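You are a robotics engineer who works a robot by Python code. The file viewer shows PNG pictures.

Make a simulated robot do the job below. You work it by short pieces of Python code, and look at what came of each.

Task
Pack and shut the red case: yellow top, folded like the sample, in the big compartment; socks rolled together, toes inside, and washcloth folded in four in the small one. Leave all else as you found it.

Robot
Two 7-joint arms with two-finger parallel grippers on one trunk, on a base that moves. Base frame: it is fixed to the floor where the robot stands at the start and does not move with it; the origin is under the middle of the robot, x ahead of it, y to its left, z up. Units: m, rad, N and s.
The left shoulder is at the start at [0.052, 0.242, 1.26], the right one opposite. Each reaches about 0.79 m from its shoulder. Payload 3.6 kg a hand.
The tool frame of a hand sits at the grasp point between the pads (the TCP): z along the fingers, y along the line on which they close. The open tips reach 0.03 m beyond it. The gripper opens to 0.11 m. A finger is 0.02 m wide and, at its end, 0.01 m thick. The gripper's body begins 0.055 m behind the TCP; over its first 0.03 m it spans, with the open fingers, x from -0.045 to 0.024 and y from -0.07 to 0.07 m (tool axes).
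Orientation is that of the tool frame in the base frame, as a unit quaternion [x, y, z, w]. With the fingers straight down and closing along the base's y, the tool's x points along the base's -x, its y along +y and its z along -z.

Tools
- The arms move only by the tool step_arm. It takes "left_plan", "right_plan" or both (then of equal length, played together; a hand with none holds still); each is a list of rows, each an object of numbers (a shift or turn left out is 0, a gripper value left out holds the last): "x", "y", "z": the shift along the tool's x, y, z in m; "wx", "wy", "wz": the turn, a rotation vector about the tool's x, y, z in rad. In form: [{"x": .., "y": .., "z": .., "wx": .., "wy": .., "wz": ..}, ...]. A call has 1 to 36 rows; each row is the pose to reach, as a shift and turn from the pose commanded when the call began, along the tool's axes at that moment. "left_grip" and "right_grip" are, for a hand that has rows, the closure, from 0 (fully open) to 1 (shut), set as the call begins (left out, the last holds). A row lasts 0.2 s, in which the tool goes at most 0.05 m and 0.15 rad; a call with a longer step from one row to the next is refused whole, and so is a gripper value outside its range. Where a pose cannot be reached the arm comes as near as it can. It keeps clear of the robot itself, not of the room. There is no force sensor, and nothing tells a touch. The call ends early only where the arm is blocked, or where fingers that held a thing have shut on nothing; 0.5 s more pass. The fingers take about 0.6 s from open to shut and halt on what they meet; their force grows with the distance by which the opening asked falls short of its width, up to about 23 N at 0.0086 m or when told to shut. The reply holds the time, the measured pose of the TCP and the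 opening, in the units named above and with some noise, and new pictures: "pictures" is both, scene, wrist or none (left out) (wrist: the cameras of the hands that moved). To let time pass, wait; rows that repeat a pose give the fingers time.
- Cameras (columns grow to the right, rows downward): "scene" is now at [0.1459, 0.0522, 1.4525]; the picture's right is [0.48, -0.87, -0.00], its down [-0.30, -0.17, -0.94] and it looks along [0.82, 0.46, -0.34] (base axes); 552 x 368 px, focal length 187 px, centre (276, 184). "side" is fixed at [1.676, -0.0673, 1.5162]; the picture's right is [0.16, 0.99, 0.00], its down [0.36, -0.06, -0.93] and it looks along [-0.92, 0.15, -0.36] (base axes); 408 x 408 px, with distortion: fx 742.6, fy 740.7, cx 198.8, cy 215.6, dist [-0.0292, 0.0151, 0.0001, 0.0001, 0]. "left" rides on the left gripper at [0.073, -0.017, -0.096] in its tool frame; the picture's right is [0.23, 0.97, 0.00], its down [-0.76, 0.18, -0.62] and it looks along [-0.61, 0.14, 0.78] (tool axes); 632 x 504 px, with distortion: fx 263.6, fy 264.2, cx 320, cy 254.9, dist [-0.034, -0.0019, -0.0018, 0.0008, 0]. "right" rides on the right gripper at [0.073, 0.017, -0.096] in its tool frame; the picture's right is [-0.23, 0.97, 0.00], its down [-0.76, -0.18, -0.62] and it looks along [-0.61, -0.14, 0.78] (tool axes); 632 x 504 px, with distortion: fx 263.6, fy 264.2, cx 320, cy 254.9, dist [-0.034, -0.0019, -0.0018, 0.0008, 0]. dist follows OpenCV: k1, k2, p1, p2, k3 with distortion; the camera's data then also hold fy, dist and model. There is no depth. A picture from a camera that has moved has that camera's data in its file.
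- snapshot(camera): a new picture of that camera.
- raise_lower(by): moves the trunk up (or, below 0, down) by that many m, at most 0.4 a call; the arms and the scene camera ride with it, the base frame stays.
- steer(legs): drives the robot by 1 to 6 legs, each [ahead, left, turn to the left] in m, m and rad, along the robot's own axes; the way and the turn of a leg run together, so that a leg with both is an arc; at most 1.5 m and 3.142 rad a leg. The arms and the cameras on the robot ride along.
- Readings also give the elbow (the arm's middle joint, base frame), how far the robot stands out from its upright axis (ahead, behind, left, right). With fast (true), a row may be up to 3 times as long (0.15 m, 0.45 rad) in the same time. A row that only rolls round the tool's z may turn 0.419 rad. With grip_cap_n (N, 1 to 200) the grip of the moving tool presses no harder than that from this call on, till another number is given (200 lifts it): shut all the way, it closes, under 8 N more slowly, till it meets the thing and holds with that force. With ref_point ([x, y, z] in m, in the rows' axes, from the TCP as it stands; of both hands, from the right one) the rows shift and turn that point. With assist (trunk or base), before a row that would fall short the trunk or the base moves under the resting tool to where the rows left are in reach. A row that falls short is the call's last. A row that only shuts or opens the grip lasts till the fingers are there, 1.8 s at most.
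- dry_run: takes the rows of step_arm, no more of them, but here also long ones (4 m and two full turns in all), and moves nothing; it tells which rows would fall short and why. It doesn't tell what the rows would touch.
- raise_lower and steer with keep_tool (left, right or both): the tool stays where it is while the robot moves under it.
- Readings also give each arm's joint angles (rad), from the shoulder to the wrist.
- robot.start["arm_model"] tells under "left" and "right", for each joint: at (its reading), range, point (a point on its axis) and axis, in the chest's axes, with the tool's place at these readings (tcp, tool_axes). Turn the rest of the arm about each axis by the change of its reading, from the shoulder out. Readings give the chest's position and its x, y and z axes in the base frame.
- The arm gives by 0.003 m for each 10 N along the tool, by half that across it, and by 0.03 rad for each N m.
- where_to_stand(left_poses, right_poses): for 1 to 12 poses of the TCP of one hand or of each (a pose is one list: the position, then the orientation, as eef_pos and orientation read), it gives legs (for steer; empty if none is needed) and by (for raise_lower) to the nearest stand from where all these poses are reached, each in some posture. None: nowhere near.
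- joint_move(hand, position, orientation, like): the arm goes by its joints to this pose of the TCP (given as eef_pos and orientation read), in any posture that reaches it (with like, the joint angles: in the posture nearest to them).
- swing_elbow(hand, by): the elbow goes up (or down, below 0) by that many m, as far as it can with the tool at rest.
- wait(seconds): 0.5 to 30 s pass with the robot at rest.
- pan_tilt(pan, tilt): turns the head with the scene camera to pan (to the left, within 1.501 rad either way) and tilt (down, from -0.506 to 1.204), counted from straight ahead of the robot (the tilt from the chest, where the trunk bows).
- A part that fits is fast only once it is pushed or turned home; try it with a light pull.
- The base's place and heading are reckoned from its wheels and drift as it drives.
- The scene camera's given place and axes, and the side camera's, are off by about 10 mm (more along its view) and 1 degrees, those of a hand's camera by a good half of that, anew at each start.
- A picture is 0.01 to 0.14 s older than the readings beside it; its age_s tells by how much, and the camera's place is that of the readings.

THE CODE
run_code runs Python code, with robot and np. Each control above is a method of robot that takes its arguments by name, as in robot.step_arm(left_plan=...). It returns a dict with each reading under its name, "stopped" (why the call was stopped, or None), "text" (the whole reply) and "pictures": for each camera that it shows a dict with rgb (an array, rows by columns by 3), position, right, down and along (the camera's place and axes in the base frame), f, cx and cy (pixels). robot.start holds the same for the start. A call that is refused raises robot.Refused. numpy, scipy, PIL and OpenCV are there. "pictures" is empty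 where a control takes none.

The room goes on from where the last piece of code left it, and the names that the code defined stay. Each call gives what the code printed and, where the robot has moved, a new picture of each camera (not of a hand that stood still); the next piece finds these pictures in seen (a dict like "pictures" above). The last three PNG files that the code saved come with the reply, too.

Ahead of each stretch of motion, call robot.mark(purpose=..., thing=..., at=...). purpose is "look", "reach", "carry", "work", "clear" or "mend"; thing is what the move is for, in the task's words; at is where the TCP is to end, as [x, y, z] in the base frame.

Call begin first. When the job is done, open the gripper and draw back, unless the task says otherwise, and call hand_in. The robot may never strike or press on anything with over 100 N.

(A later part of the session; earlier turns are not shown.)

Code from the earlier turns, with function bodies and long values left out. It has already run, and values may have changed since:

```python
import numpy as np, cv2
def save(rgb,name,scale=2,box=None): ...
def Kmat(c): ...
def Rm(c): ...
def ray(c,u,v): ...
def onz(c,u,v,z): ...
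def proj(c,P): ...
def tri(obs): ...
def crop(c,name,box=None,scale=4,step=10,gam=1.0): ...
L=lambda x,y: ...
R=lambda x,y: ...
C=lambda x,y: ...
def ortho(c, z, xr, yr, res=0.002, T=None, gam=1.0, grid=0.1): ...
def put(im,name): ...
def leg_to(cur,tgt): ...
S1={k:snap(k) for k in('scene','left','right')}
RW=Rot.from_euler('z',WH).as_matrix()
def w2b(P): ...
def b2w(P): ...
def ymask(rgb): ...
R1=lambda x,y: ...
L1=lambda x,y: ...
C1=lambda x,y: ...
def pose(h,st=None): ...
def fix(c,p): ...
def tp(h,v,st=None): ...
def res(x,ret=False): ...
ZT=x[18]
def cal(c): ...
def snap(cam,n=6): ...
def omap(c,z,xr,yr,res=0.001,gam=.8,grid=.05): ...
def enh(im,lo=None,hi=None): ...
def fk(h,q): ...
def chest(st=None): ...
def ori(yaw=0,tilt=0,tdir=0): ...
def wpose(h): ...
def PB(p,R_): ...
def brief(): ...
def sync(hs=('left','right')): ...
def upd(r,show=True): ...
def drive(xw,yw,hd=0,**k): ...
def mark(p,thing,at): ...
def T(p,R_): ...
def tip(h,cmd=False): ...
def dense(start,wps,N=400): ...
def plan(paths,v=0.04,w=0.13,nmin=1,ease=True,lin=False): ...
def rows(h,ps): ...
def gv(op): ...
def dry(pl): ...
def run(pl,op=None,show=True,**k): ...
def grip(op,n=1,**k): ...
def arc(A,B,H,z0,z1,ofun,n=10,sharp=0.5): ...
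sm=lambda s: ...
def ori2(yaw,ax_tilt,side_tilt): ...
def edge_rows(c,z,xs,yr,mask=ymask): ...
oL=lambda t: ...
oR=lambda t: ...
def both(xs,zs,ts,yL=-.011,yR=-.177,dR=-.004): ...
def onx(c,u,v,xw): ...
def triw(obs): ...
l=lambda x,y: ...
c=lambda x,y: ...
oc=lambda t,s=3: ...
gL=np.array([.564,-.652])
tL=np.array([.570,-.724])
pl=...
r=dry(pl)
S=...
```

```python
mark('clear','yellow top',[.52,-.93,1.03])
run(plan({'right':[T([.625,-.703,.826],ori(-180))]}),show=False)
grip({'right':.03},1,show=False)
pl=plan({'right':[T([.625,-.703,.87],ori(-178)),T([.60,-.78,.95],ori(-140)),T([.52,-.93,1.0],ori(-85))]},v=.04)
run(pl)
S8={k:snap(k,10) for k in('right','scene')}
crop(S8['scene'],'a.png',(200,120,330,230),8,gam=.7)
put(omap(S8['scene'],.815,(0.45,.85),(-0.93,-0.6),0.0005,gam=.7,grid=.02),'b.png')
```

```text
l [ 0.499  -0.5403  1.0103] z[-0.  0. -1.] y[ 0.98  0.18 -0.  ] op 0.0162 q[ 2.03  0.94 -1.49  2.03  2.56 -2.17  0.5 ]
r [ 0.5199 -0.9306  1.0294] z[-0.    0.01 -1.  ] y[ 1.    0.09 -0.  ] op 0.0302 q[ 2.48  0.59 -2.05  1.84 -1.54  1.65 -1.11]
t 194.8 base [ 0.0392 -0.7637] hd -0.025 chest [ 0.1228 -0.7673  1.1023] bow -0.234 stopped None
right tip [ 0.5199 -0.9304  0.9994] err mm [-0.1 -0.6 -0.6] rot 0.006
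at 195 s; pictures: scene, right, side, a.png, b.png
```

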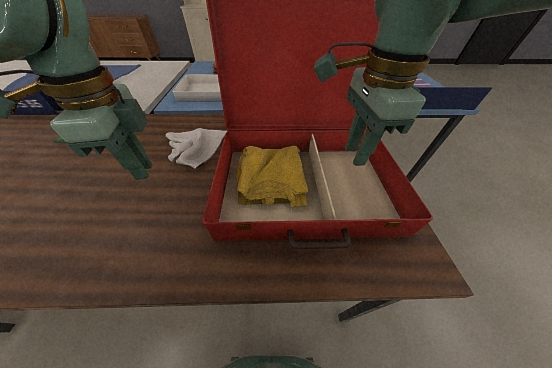

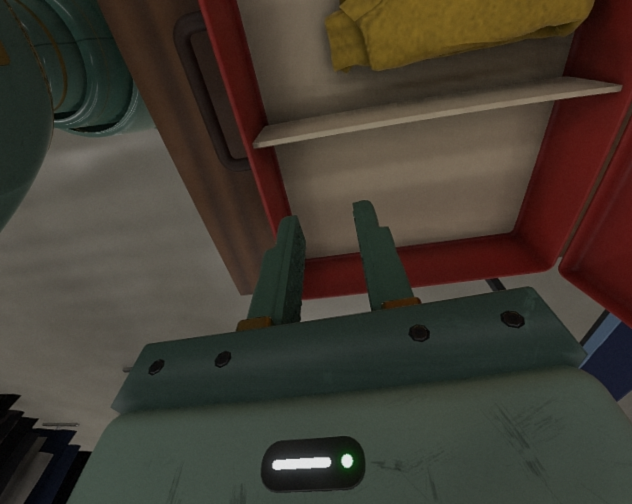

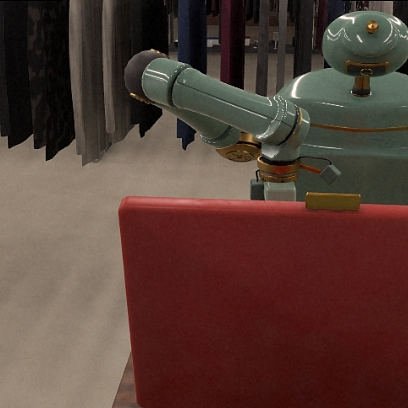

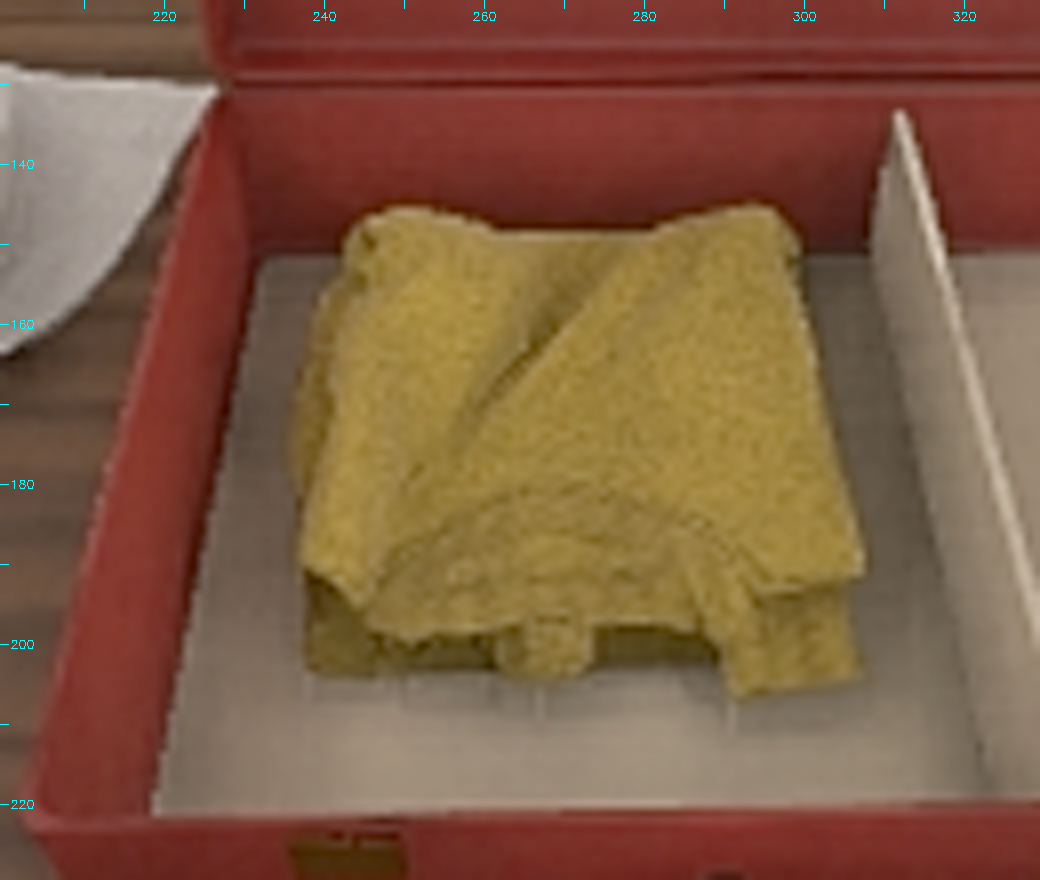

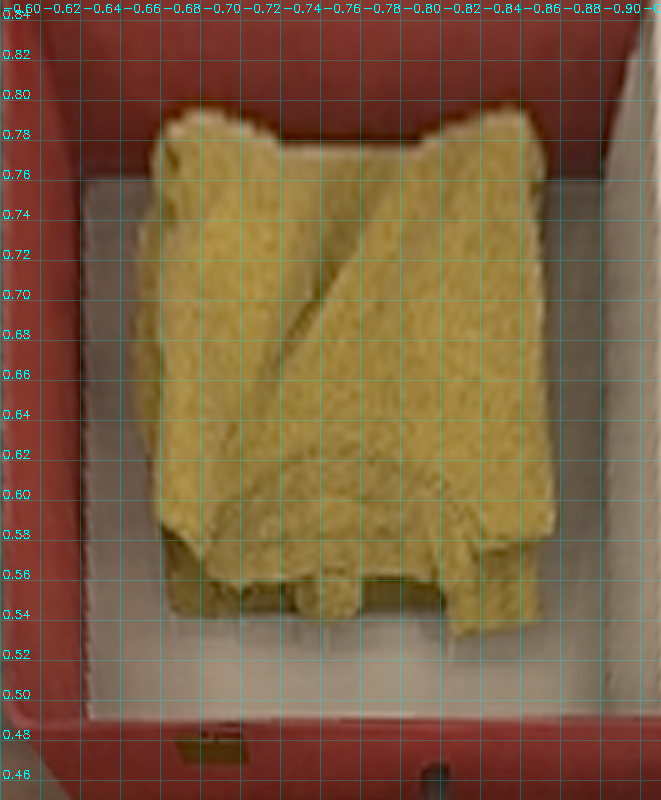

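```python
def wz(c,u,v,z): return b2w(onz(cal(c),u,v,z))
for p in[(476,779),(476,794),(428,781),(428,793)]: print('foot',wz(S1['scene'],p[0]/2.6-.5,p[1]/2.6-.5,0))
for p in[(705,874),(622,882),(577,918),(795,882),(838,918),(590,905)]: print('base',wz(S1['scene'],p[0]/2.6-.5,p[1]/2.6-.5,.08),wz(S1['scene'],p[0]/2.6-.5,p[1]/2.6-.5,.25))
Sl=snap('left',4)
def ony(c,u,v,yw):
    c=cal(c); p=b2w(c['position']); d=ray(c,u,v)@RW; return p+d*(yw-p[1])/d[1]
for p in[(20,110),(50,135),(70,170),(68,210),(50,255),(15,300)]: print('chest',ony(Sl,*p,-.765)-[.039,0,0],ony(Sl,*p,-.70)-[.039,0,0])
put(omap(S1['left'],ZT+.003,(0.62,1.0),(0.22,0.62),0.0004,gam=.7,grid=.02),'a.png')
```

```text
foot [0.3854 0.5735 0.    ]
foot [0.3542 0.5632 0.    ]
foot [0.3809 0.689  0.    ]
foot [0.356  0.6791 0.    ]
base [0.2015 0.0075 0.08  ] [0.1945 0.0053 0.25  ]
base [0.1885 0.1787 0.08  ] [0.1832 0.1542 0.25  ]
base [0.1333 0.2608 0.08  ] [0.1352 0.2256 0.25  ]
base [ 0.1888 -0.1791  0.08  ] [ 0.1835 -0.157   0.25  ]
base [ 0.1335 -0.2594  0.08  ] [ 0.1353 -0.2268  0.25  ]
base [0.1528 0.2384 0.08  ] [0.1521 0.2061 0.25  ]
chest [-0.0605 -0.765   0.584 ] [ 0.0511 -0.7     0.6999]
chest [ 0.0309 -0.765   0.6315] [ 0.1219 -0.7     0.7368]
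chest [ 0.1207 -0.765   0.71  ] [ 0.1916 -0.7     0.7977]
chest [ 0.1797 -0.765   0.7979] [ 0.2373 -0.7     0.8659]
chest [ 0.2158 -0.765   0.8782] [ 0.2653 -0.7     0.9281]
chest [ 0.2295 -0.765   0.9426] [ 0.276  -0.7     0.9781]
at 195 s; pictures: a.png
```

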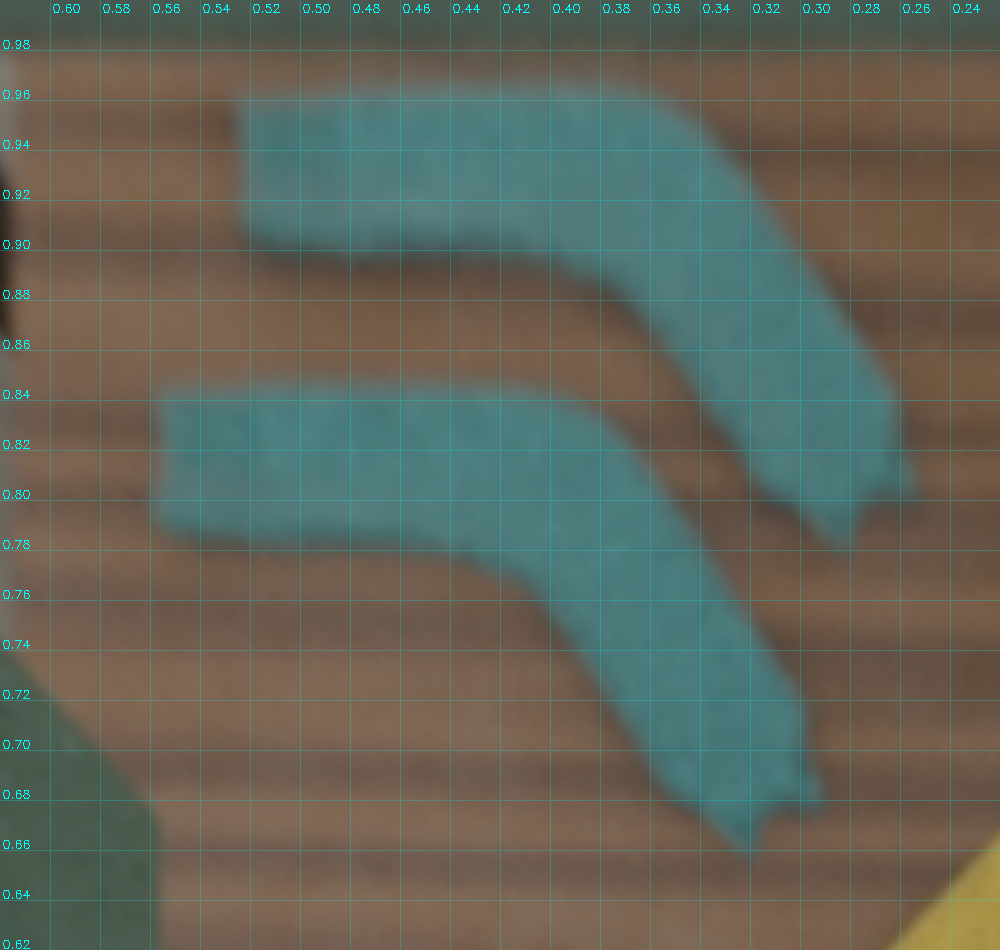

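```python
mark('reach','socks',[.925,.515,.83])
drive(0.112,0.31,-0.14)
S9={k:snap(k,6) for k in('left','right','scene')}
put(omap(S9['scene'],ZT+.003,(0.3,1.08),(0.0,0.7),0.0008,gam=.7),'a.png')
```

```text
l [0.5948 0.4749 1.0101] z[-0.  0. -1.] y[ 1.    0.06 -0.  ] op 0.0162 q[ 2.03  0.94 -1.49  2.02  2.56 -2.17  0.5 ]
r [0.5696 0.0852 1.0296] z[-0.    0.01 -1.  ] y[ 1.   -0.03 -0.  ] op 0.0302 q[ 2.48  0.59 -2.05  1.84 -1.54  1.65 -1.11]
t 201.0 base [0.1128 0.3075] hd -0.141 chest [0.1942 0.2933 1.1023] bow -0.234 stopped None
at 201 s; pictures: scene, right, left, side, a.png
```

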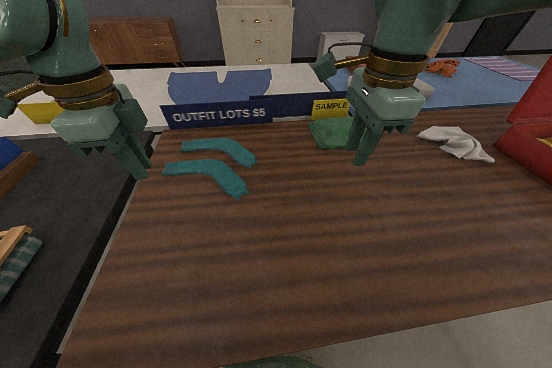

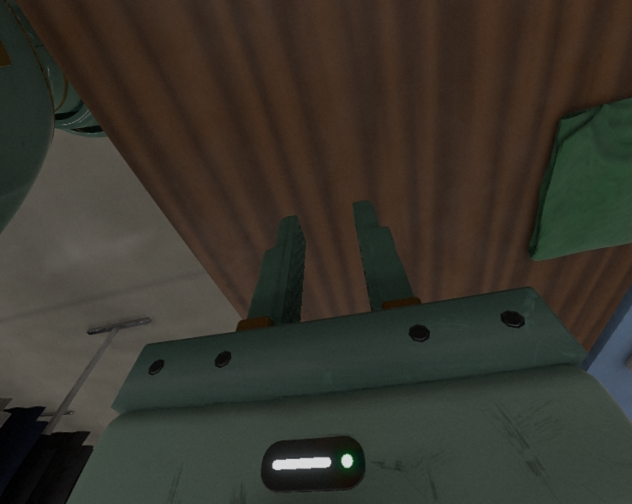

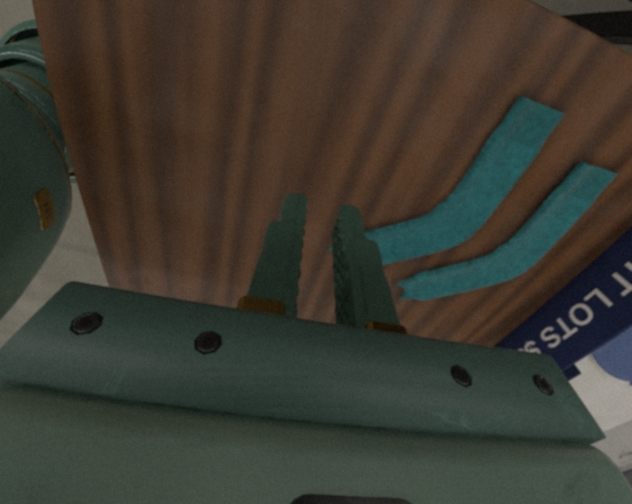

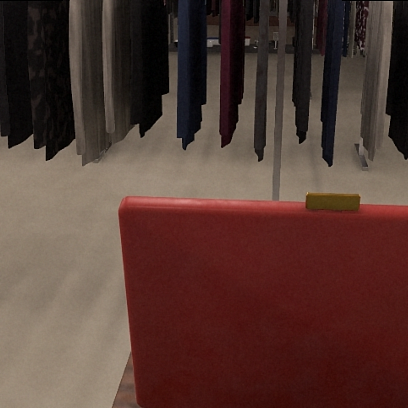

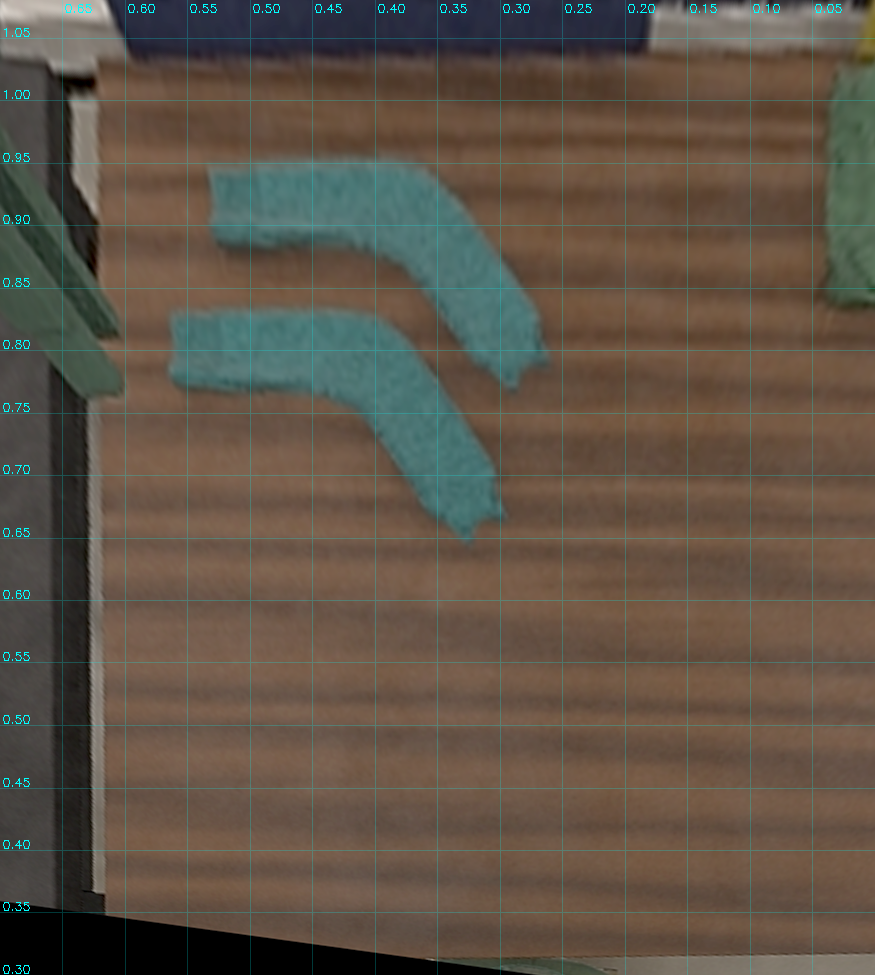

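```python
cL=np.array([.912,.523]); tR_=np.array([.801,.290])
oLs=ori(0,22,0); oRs=ori(-147,22,33)
pl=plan({'left':[T([.78,.51,.93],ori(-35,12,0)),T([.895,.523,.86],ori(-3,21,0)),T([*cL,.825],oLs)],
         'right':[T([.69,.2,.94],ori(-125,10,33)),T([.785,.28,.86],ori(-145,21,33)),T([*tR_,.825],oRs)]},v=.045)
r=dry(pl)
if 'every row' in r['text']:
    mark('reach','socks',[*cL,.855])
    run(pl,{'left':.034,'right':.03})
    S={k:snap(k,4) for k in('left','right')}
    put(np.hstack([omap(S['left'],ZT+.004,(0.76,.98),(0.42,0.6),0.0003,gam=.7,grid=.02),omap(S['right'],ZT+.004,(0.72,.94),(0.22,0.42),0.0003,gam=.7,grid=.02)]),'a.png')
```

```text
DRY 14 every row is in reach
l [0.9005 0.5236 0.8533] z[ 0.37  0.   -0.93] y[-0.  1.  0.] op 0.0340 q[ 1.65  0.44 -1.44  0.66  1.67 -1.34  0.77]
r [0.7912 0.2843 0.8523] z[ 0.31  0.2  -0.93] y[ 0.54 -0.84  0.  ] op 0.0302 q[ 1.79 -0.19 -1.92  0.63 -1.64  1.14 -0.22]
t 204.3 base [0.1127 0.3076] hd -0.141 chest [0.1943 0.2942 1.1027] bow -0.234 stopped None
left tip [0.9117 0.5236 0.8255] err mm [-0.3  0.6  0.5] rot 0.002
right tip [0.8007 0.2903 0.8245] err mm [-0.3  0.4 -0.5] rot 0.003
at 204 s; pictures: scene, right, left, side, a.png
```

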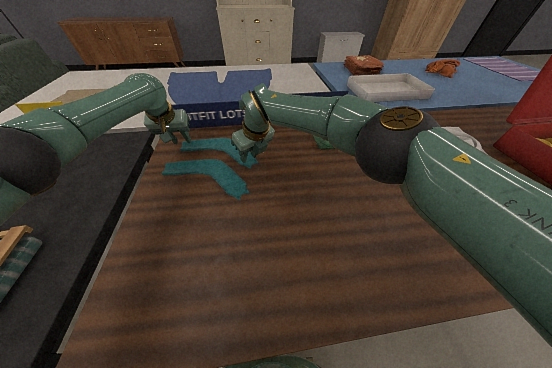

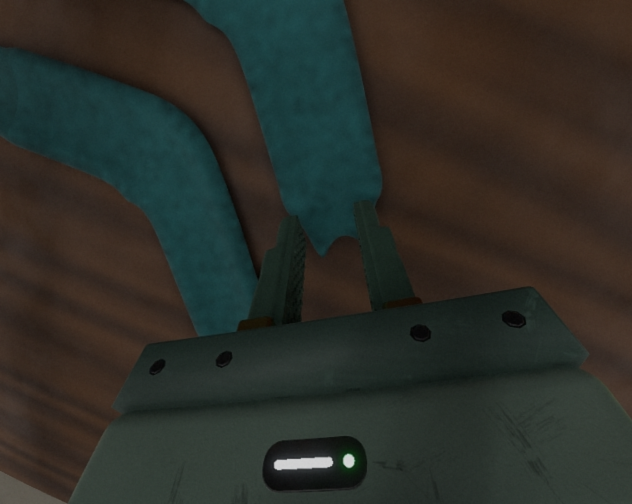

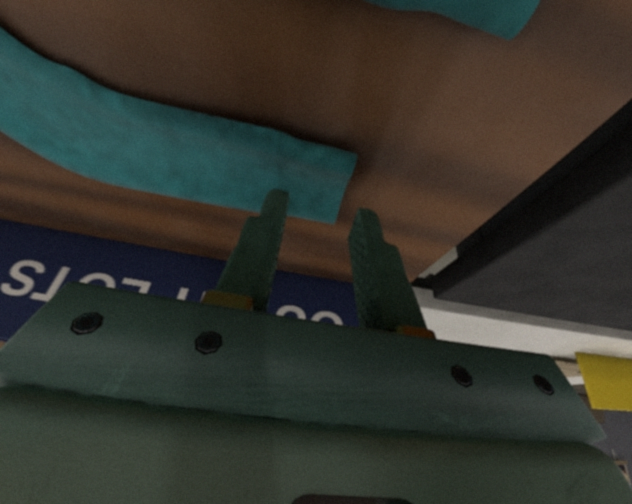

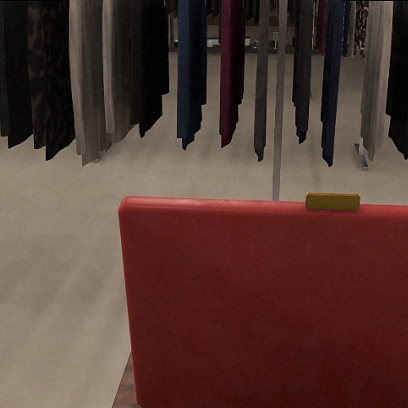

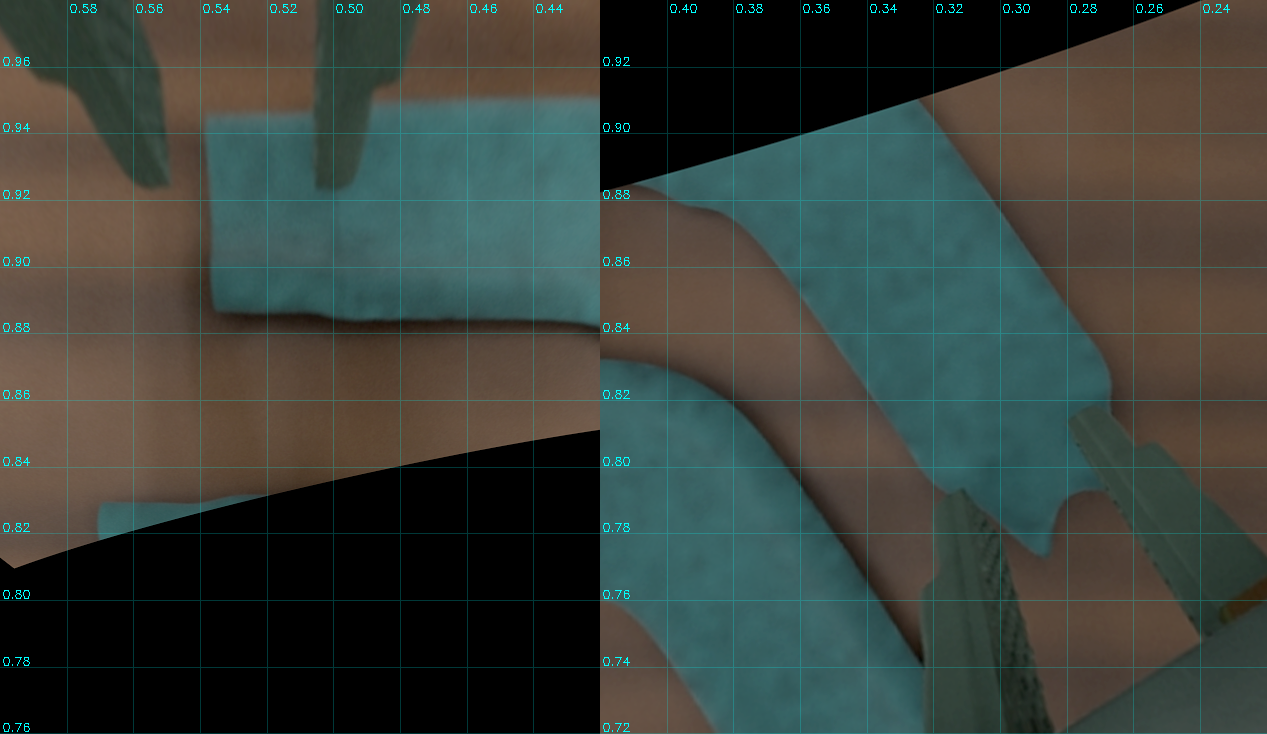

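```python
cL=np.array([.917,.529]); tR_=np.array([.816,.297])
oLs=ori2(0,22,-2)
mark('carry','socks',[*cL,.83])
run(plan({'left':[T([*cL,.812],oLs),T([*cL,.8005],oLs)],'right':[T([*tR_,.812],oRs),T([*tR_,.8025],oRs)]},v=.012))
grip({'left':0,'right':0},2)
S={k:snap(k,3) for k in('left','right')}
crop(S['left'],'a.png',(120,100,440,330),3,gam=.7);crop(S['right'],'b.png',(200,40,440,330),3,gam=.6)
```

```text
l [0.906  0.5305 0.8338] z[ 0.37 -0.03 -0.93] y[ 0.    1.   -0.03] op 0.0340 q[ 1.61  0.4  -1.4   0.53  1.68 -1.28  0.65]
r [0.8033 0.2902 0.8447] z[ 0.31  0.2  -0.93] y[ 0.55 -0.84  0.  ] op 0.0302 q[ 1.71 -0.36 -1.9   0.25 -1.59  1.21 -0.46]
t 205.4 base [0.1128 0.3075] hd -0.141 chest [0.1944 0.2941 1.1026] bow -0.234 stopped None
left tip [0.9172 0.5296 0.806 ] err mm [0.2 0.5 5.5] rot 0.003
right tip [0.8127 0.2963 0.8169] err mm [-3.3 -0.7 14.4] rot 0.004
l [0.9056 0.5307 0.8339] z[ 0.37 -0.03 -0.93] y[ 0.    1.   -0.03] op 0.0002 q[ 1.61  0.4  -1.4   0.54  1.68 -1.28  0.65]
r [0.803  0.2905 0.8448] z[ 0.31  0.2  -0.93] y[ 0.55 -0.84  0.  ] op 0.0000 q[ 1.71 -0.36 -1.9   0.26 -1.6   1.21 -0.45]
t 206.1 base [0.1127 0.3076] hd -0.141 chest [0.1945 0.294  1.1026] bow -0.234 stopped None
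left tip [0.9169 0.5298 0.8061] err mm [-0.1  0.8  5.6] rot 0.003
right tip [0.8125 0.2965 0.817 ] err mm [-3.5 -0.4 14.5] rot 0.004
at 206 s; pictures: scene, right, left, side, a.png, b.png
```

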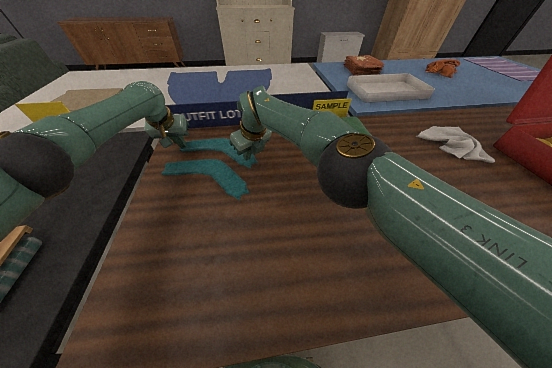

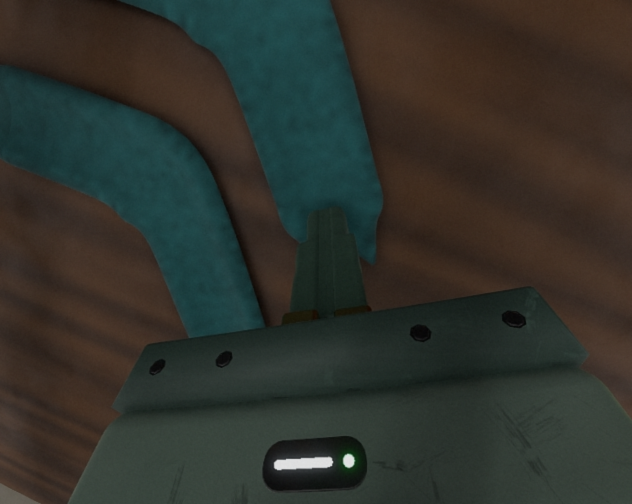

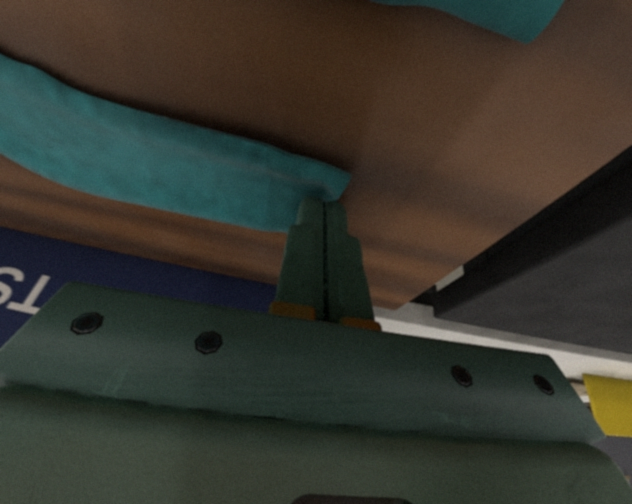

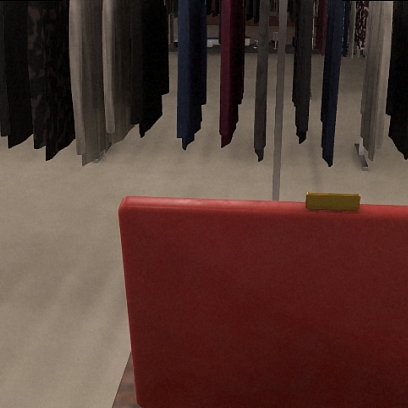

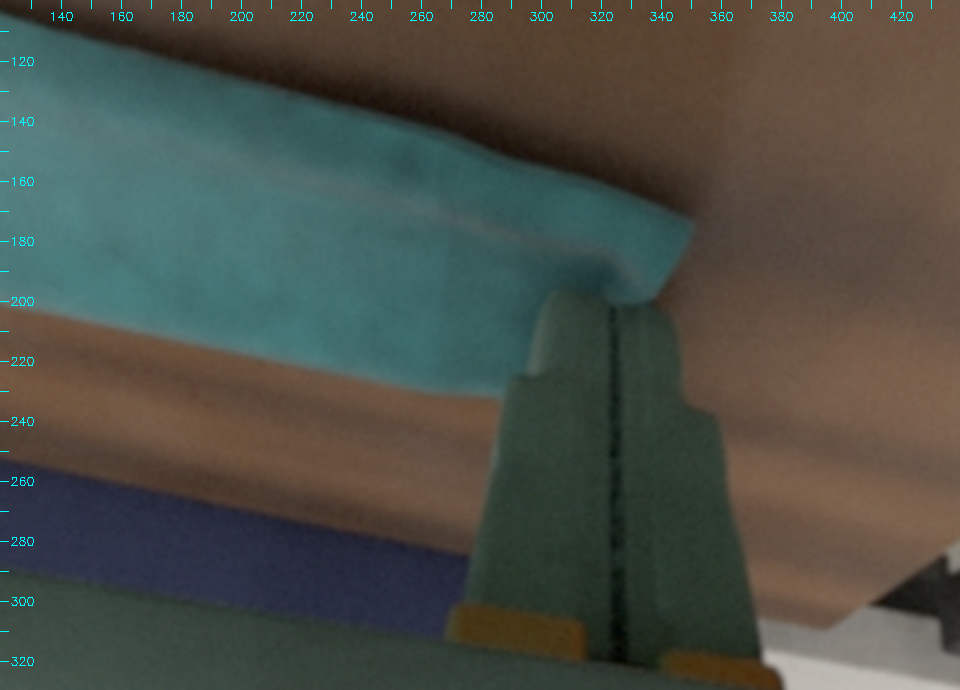

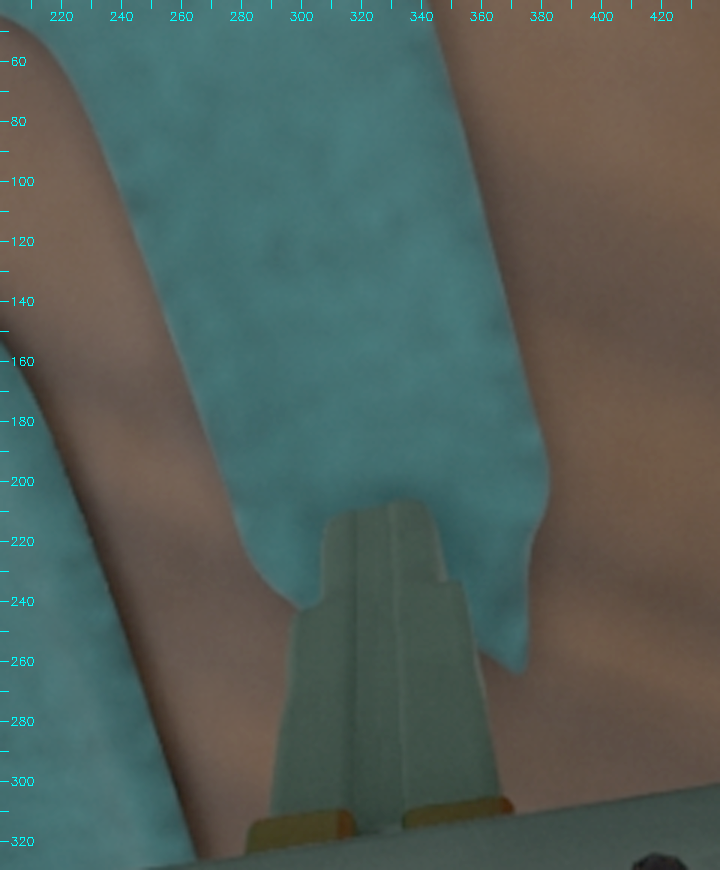

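```python
mark('mend','socks',[.915,.513,.83])
sync()
oLs=ori(0,22,0); oRs=ori(-147,31,33)
run(plan({'left':[T([.915,.526,.822],oLs)],'right':[T([.812,.296,.824],ori(-147,27,33))]},v=.02),show=False)
cL=np.array([.916,.513]); tR_=np.array([.817,.298])
pl=plan({'left':[T([*cL,.82],oLs),T([*cL,.802],oLs)],'right':[T([*tR_,.82],oRs),T([*tR_,.803],oRs)]},v=.009)
r=dry(pl)
run(pl,{'left':.032,'right':.03})
S={k:snap(k,3) for k in('left','right')}
crop(S['left'],'a.png',(120,100,440,330),3,gam=.7);crop(S['right'],'b.png',(200,40,440,330),3,gam=.6)
```

```text
DRY 5 every row is in reach
l [0.9042 0.5122 0.8317] z[ 0.38 -0.   -0.93] y[ 0.  1. -0.] op 0.0321 q[ 1.61  0.36 -1.42  0.54  1.63 -1.29  0.71]
r [0.8042 0.2893 0.8323] z[ 0.44  0.28 -0.85] y[ 0.54 -0.84  0.  ] op 0.0298 q[ 1.74 -0.13 -1.91  0.72 -1.7   0.89 -0.05]
t 208.2 base [0.1127 0.3076] hd -0.141 chest [0.1934 0.2939 1.1027] bow -0.233 stopped None
left tip [0.9156 0.5121 0.8039] err mm [-0.5 -0.8  1.9] rot 0.006
right tip [0.8173 0.2977 0.8067] err mm [ 0.1 -0.3  3.6] rot 0.005
at 208 s; pictures: scene, right, left, side, a.png, b.png
```

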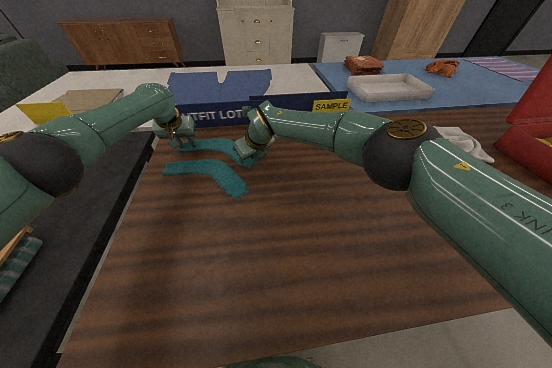

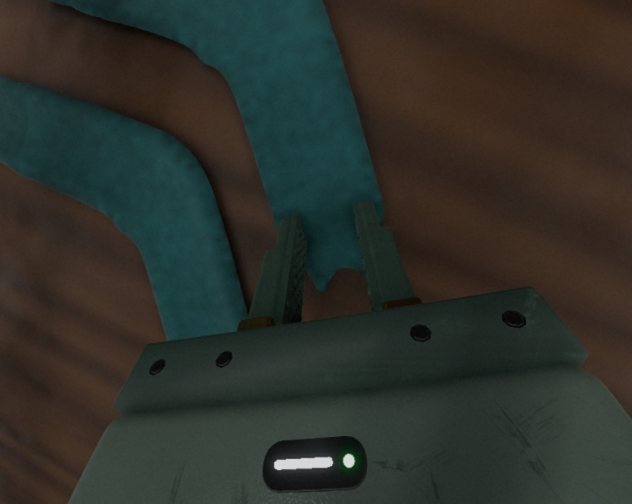

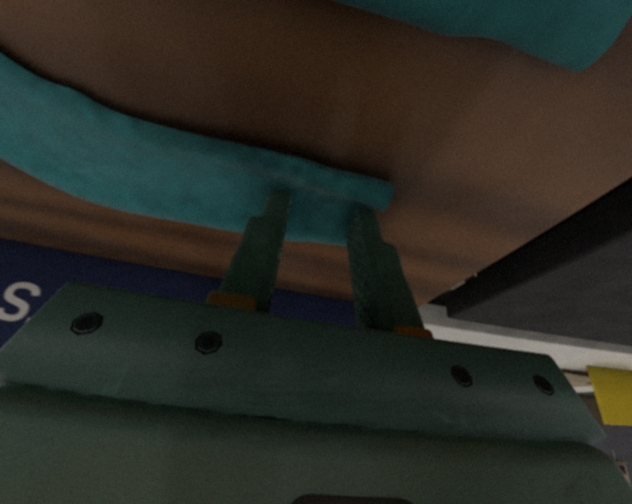

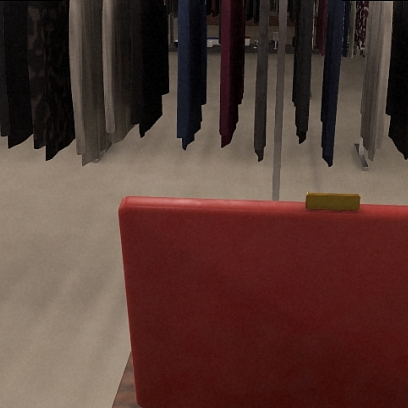

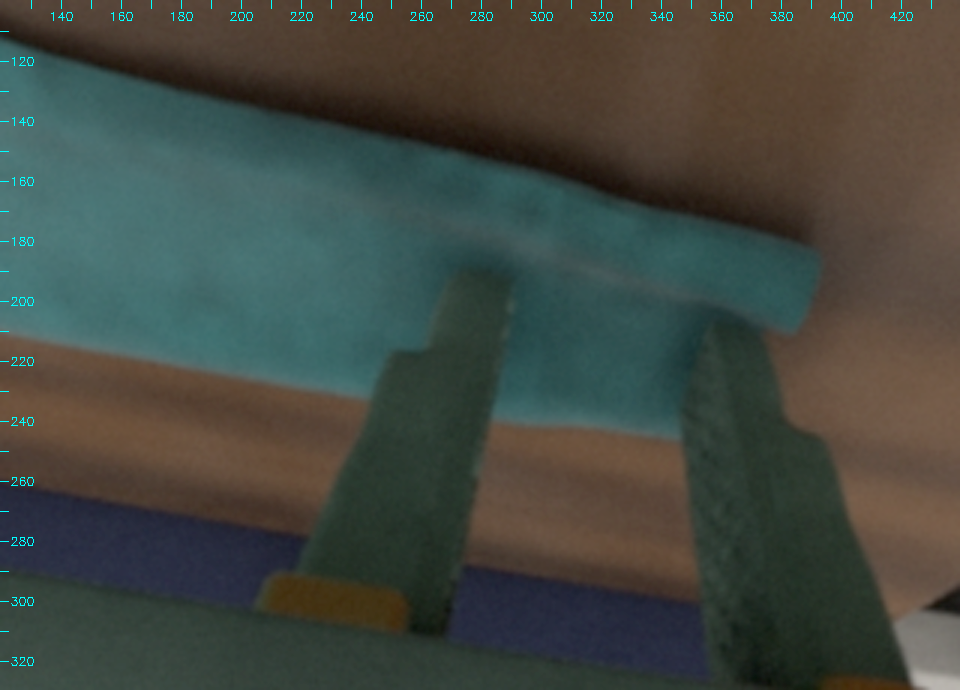

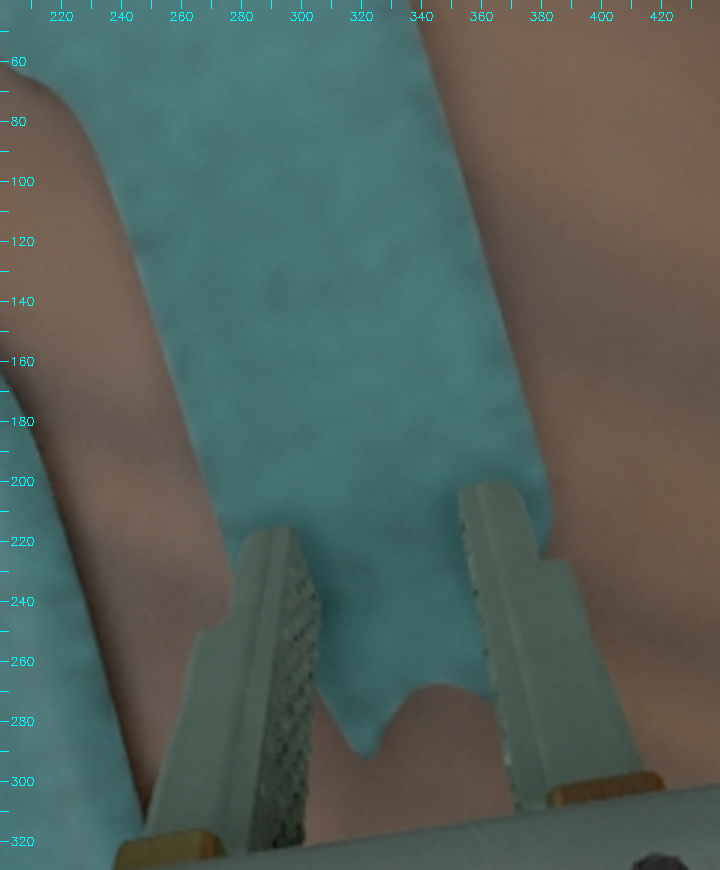

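```python
mark('carry','socks',[*cL,.83])
grip({'left':0,'right':0},3)
S={k:snap(k,3) for k in('left','right')}
crop(S['left'],'a.png',(120,100,440,330),3,gam=.7);crop(S['right'],'b.png',(200,40,440,330),3,gam=.6)
```

```text
l [0.9048 0.5118 0.8318] z[ 0.38 -0.   -0.93] y[-0.  1. -0.] op 0.0025 q[ 1.61  0.36 -1.41  0.53  1.63 -1.29  0.7 ]
r [0.8044 0.2891 0.8323] z[ 0.44  0.28 -0.85] y[ 0.54 -0.84 -0.  ] op 0.0038 q[ 1.74 -0.13 -1.91  0.73 -1.69  0.88 -0.05]
t 213.8 base [0.1127 0.3076] hd -0.141 chest [0.1935 0.2939 1.1025] bow -0.233 stopped None
left tip [0.9162 0.5117 0.804 ] err mm [ 0.1 -1.2  2. ] rot 0.005
right tip [0.8175 0.2976 0.8067] err mm [ 0.4 -0.5  3.6] rot 0.007
at 214 s; pictures: scene, right, left, side, a.png, b.png
```

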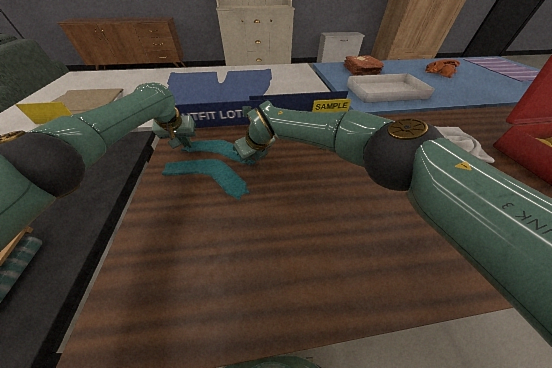

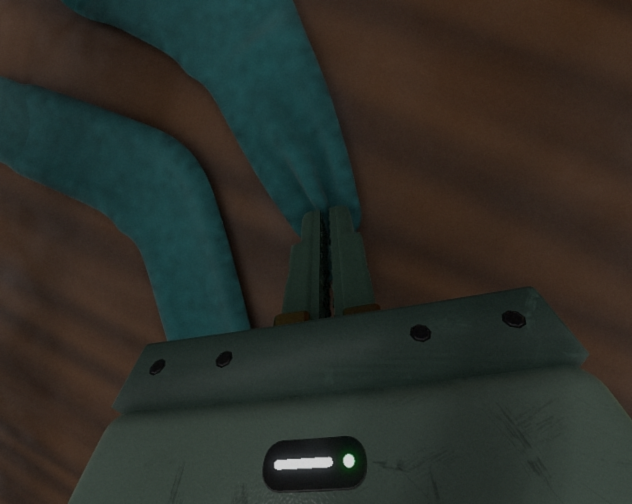

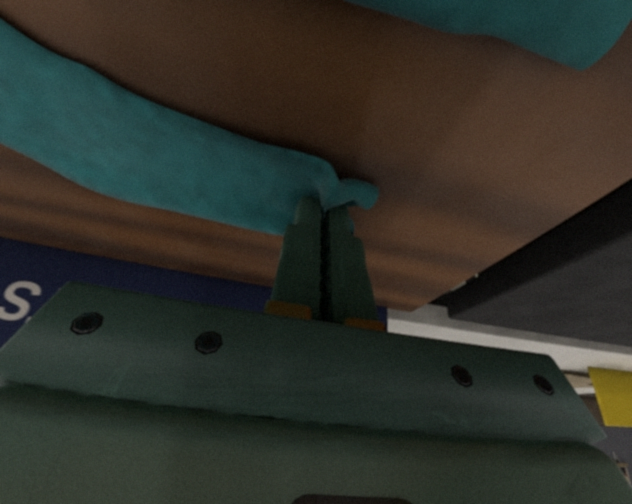

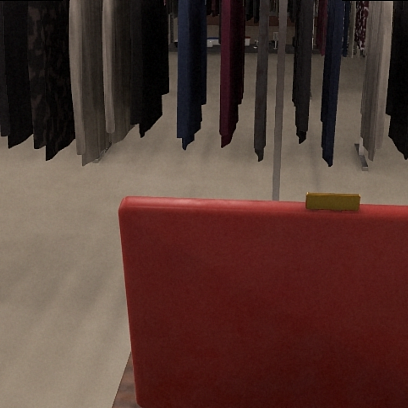

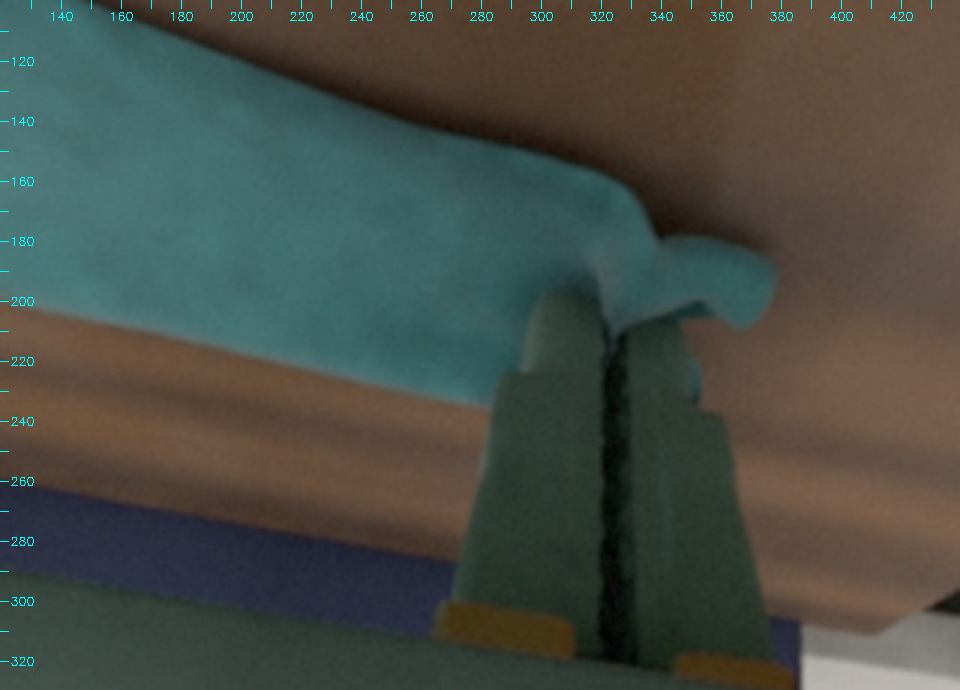

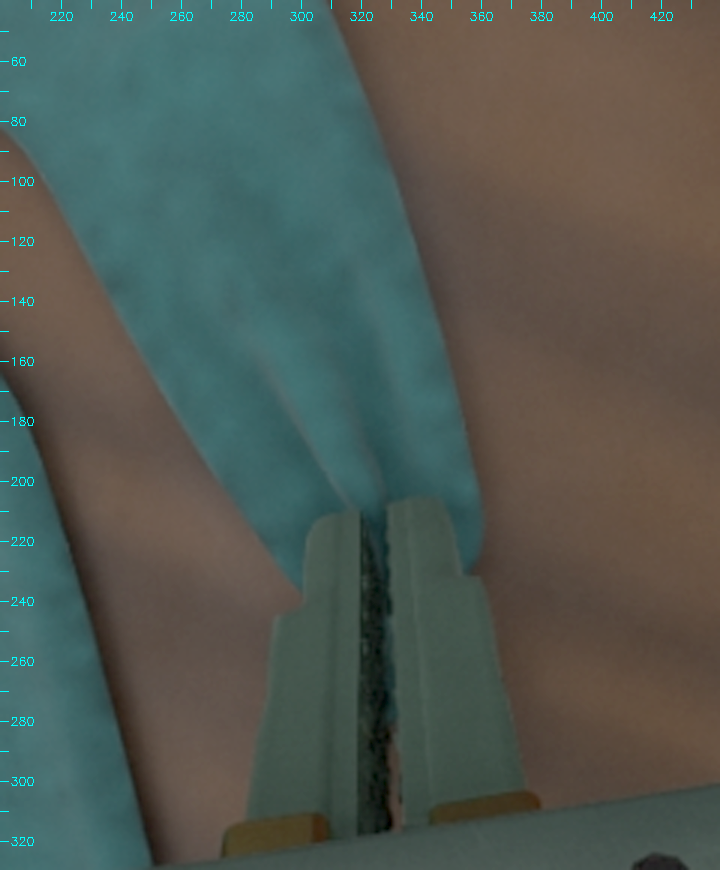

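```python
pl=plan({'left':[T([.91,.513,.83],oLs),T([.88,.52,.875],oLs),T([.84,.524,.885],ori(0,20,0))],
         'right':[T([.815,.303,.83],oRs),T([.785,.318,.875],ori(-147,28,33)),T([.742,.328,.885],ori(-147,24,33))]},v=.025)
r=dry(pl)
mark('carry','socks',[.80,.527,.84])
run(pl)
S={k:snap(k,4) for k in('left','right','scene')}
crop(S['scene'],'a.png',(130,100,300,220),6,gam=.7)
```

```text
DRY 7 every row is in reach
l [0.83   0.5238 0.9137] z[ 0.34  0.   -0.94] y[-0.  1. -0.] op 0.0025 q[ 1.75  0.73 -1.5   1.26  1.77 -1.58  1.17]
r [0.7324 0.3203 0.9117] z[ 0.34  0.22 -0.91] y[ 0.54 -0.84 -0.  ] op 0.0038 q[ 2.   -0.07 -1.94  1.14 -1.72  1.1   0.21]
t 215.7 base [0.1128 0.3075] hd -0.141 chest [0.1943 0.2941 1.1032] bow -0.233 stopped None
left tip [0.8402 0.5238 0.8855] err mm [ 0.3 -0.2  0.5] rot 0.005
right tip [0.7427 0.327  0.8843] err mm [ 0.7 -1.1 -0.7] rot 0.004
at 216 s; pictures: scene, right, left, side, a.png
```

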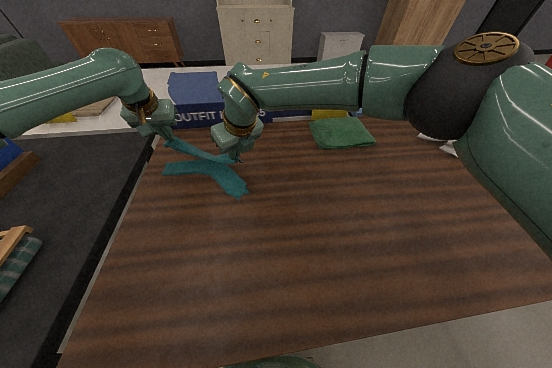

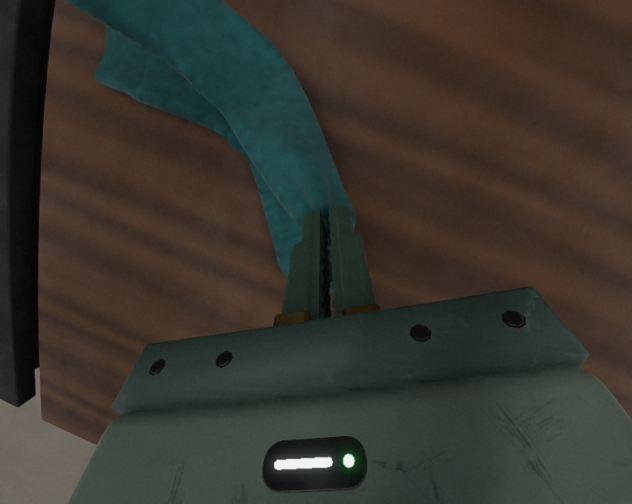

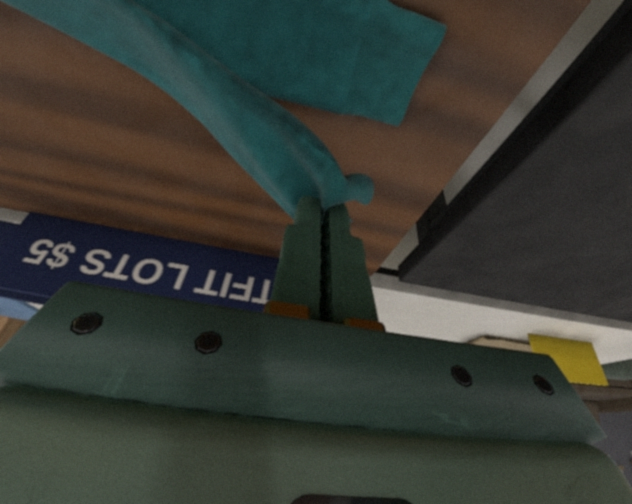

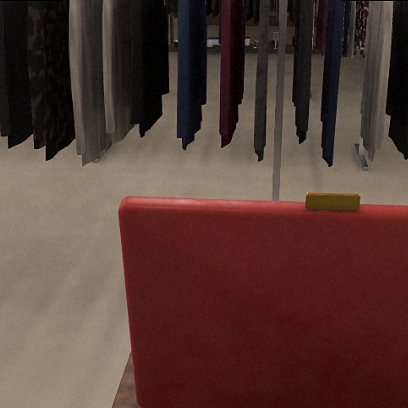

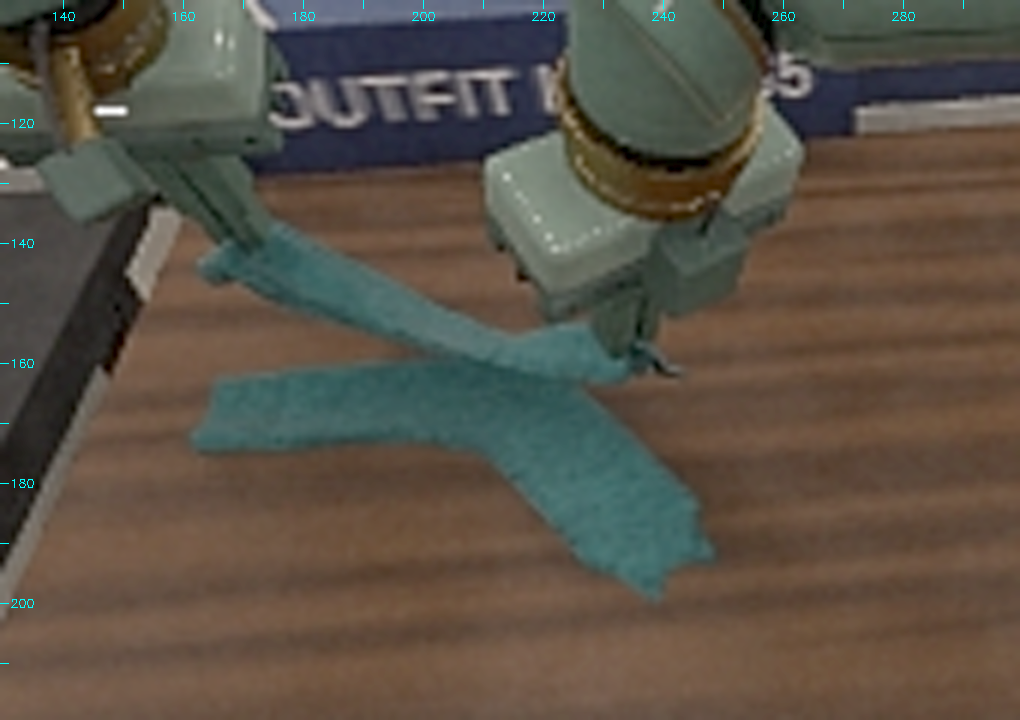

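```python
pl=plan({'left':[T([.815,.525,.86],ori(0,20,0)),T([.802,.527,.83],ori(0,20,0)),T([.80,.527,.814],ori(0,20,0))],
         'right':[T([.716,.332,.86],ori(-147,24,33)),T([.70,.334,.83],ori(-147,26,33)),T([.697,.334,.816],ori(-147,26,33))]},v=.02)
run(pl)
S={k:snap(k,4) for k in('left','right','scene')}
crop(S['scene'],'a.png',(130,100,300,220),6,gam=.7)
put(np.hstack([omap(S['left'],ZT+.006,(0.62,.88),(0.36,0.6),0.0004,gam=.7,grid=.02),omap(S['right'],ZT+.006,(0.62,.88),(0.26,0.6),0.0004,gam=.6,grid=.02)]),'b.png')
```

```text
l [0.7905 0.5269 0.8422] z[ 0.34  0.   -0.94] y[-0.  1. -0.] op 0.0025 q[ 1.62  0.83 -1.53  1.46  1.61 -1.44  1.26]
r [0.6862 0.3267 0.8428] z[ 0.37  0.24 -0.9 ] y[ 0.54 -0.84 -0.  ] op 0.0038 q[ 1.95 -0.04 -2.05  1.38 -1.92  0.91  0.59]
t 217.3 base [0.1127 0.3076] hd -0.141 chest [0.1941 0.2941 1.1036] bow -0.233 stopped None
left tip [0.8007 0.527  0.814 ] err mm [ 0.8 -0.1  0. ] rot 0.004
right tip [0.6971 0.3339 0.8158] err mm [ 0.2 -0.1 -0.2] rot 0.004
at 219 s; pictures: scene, right, left, side, a.png, b.png
```

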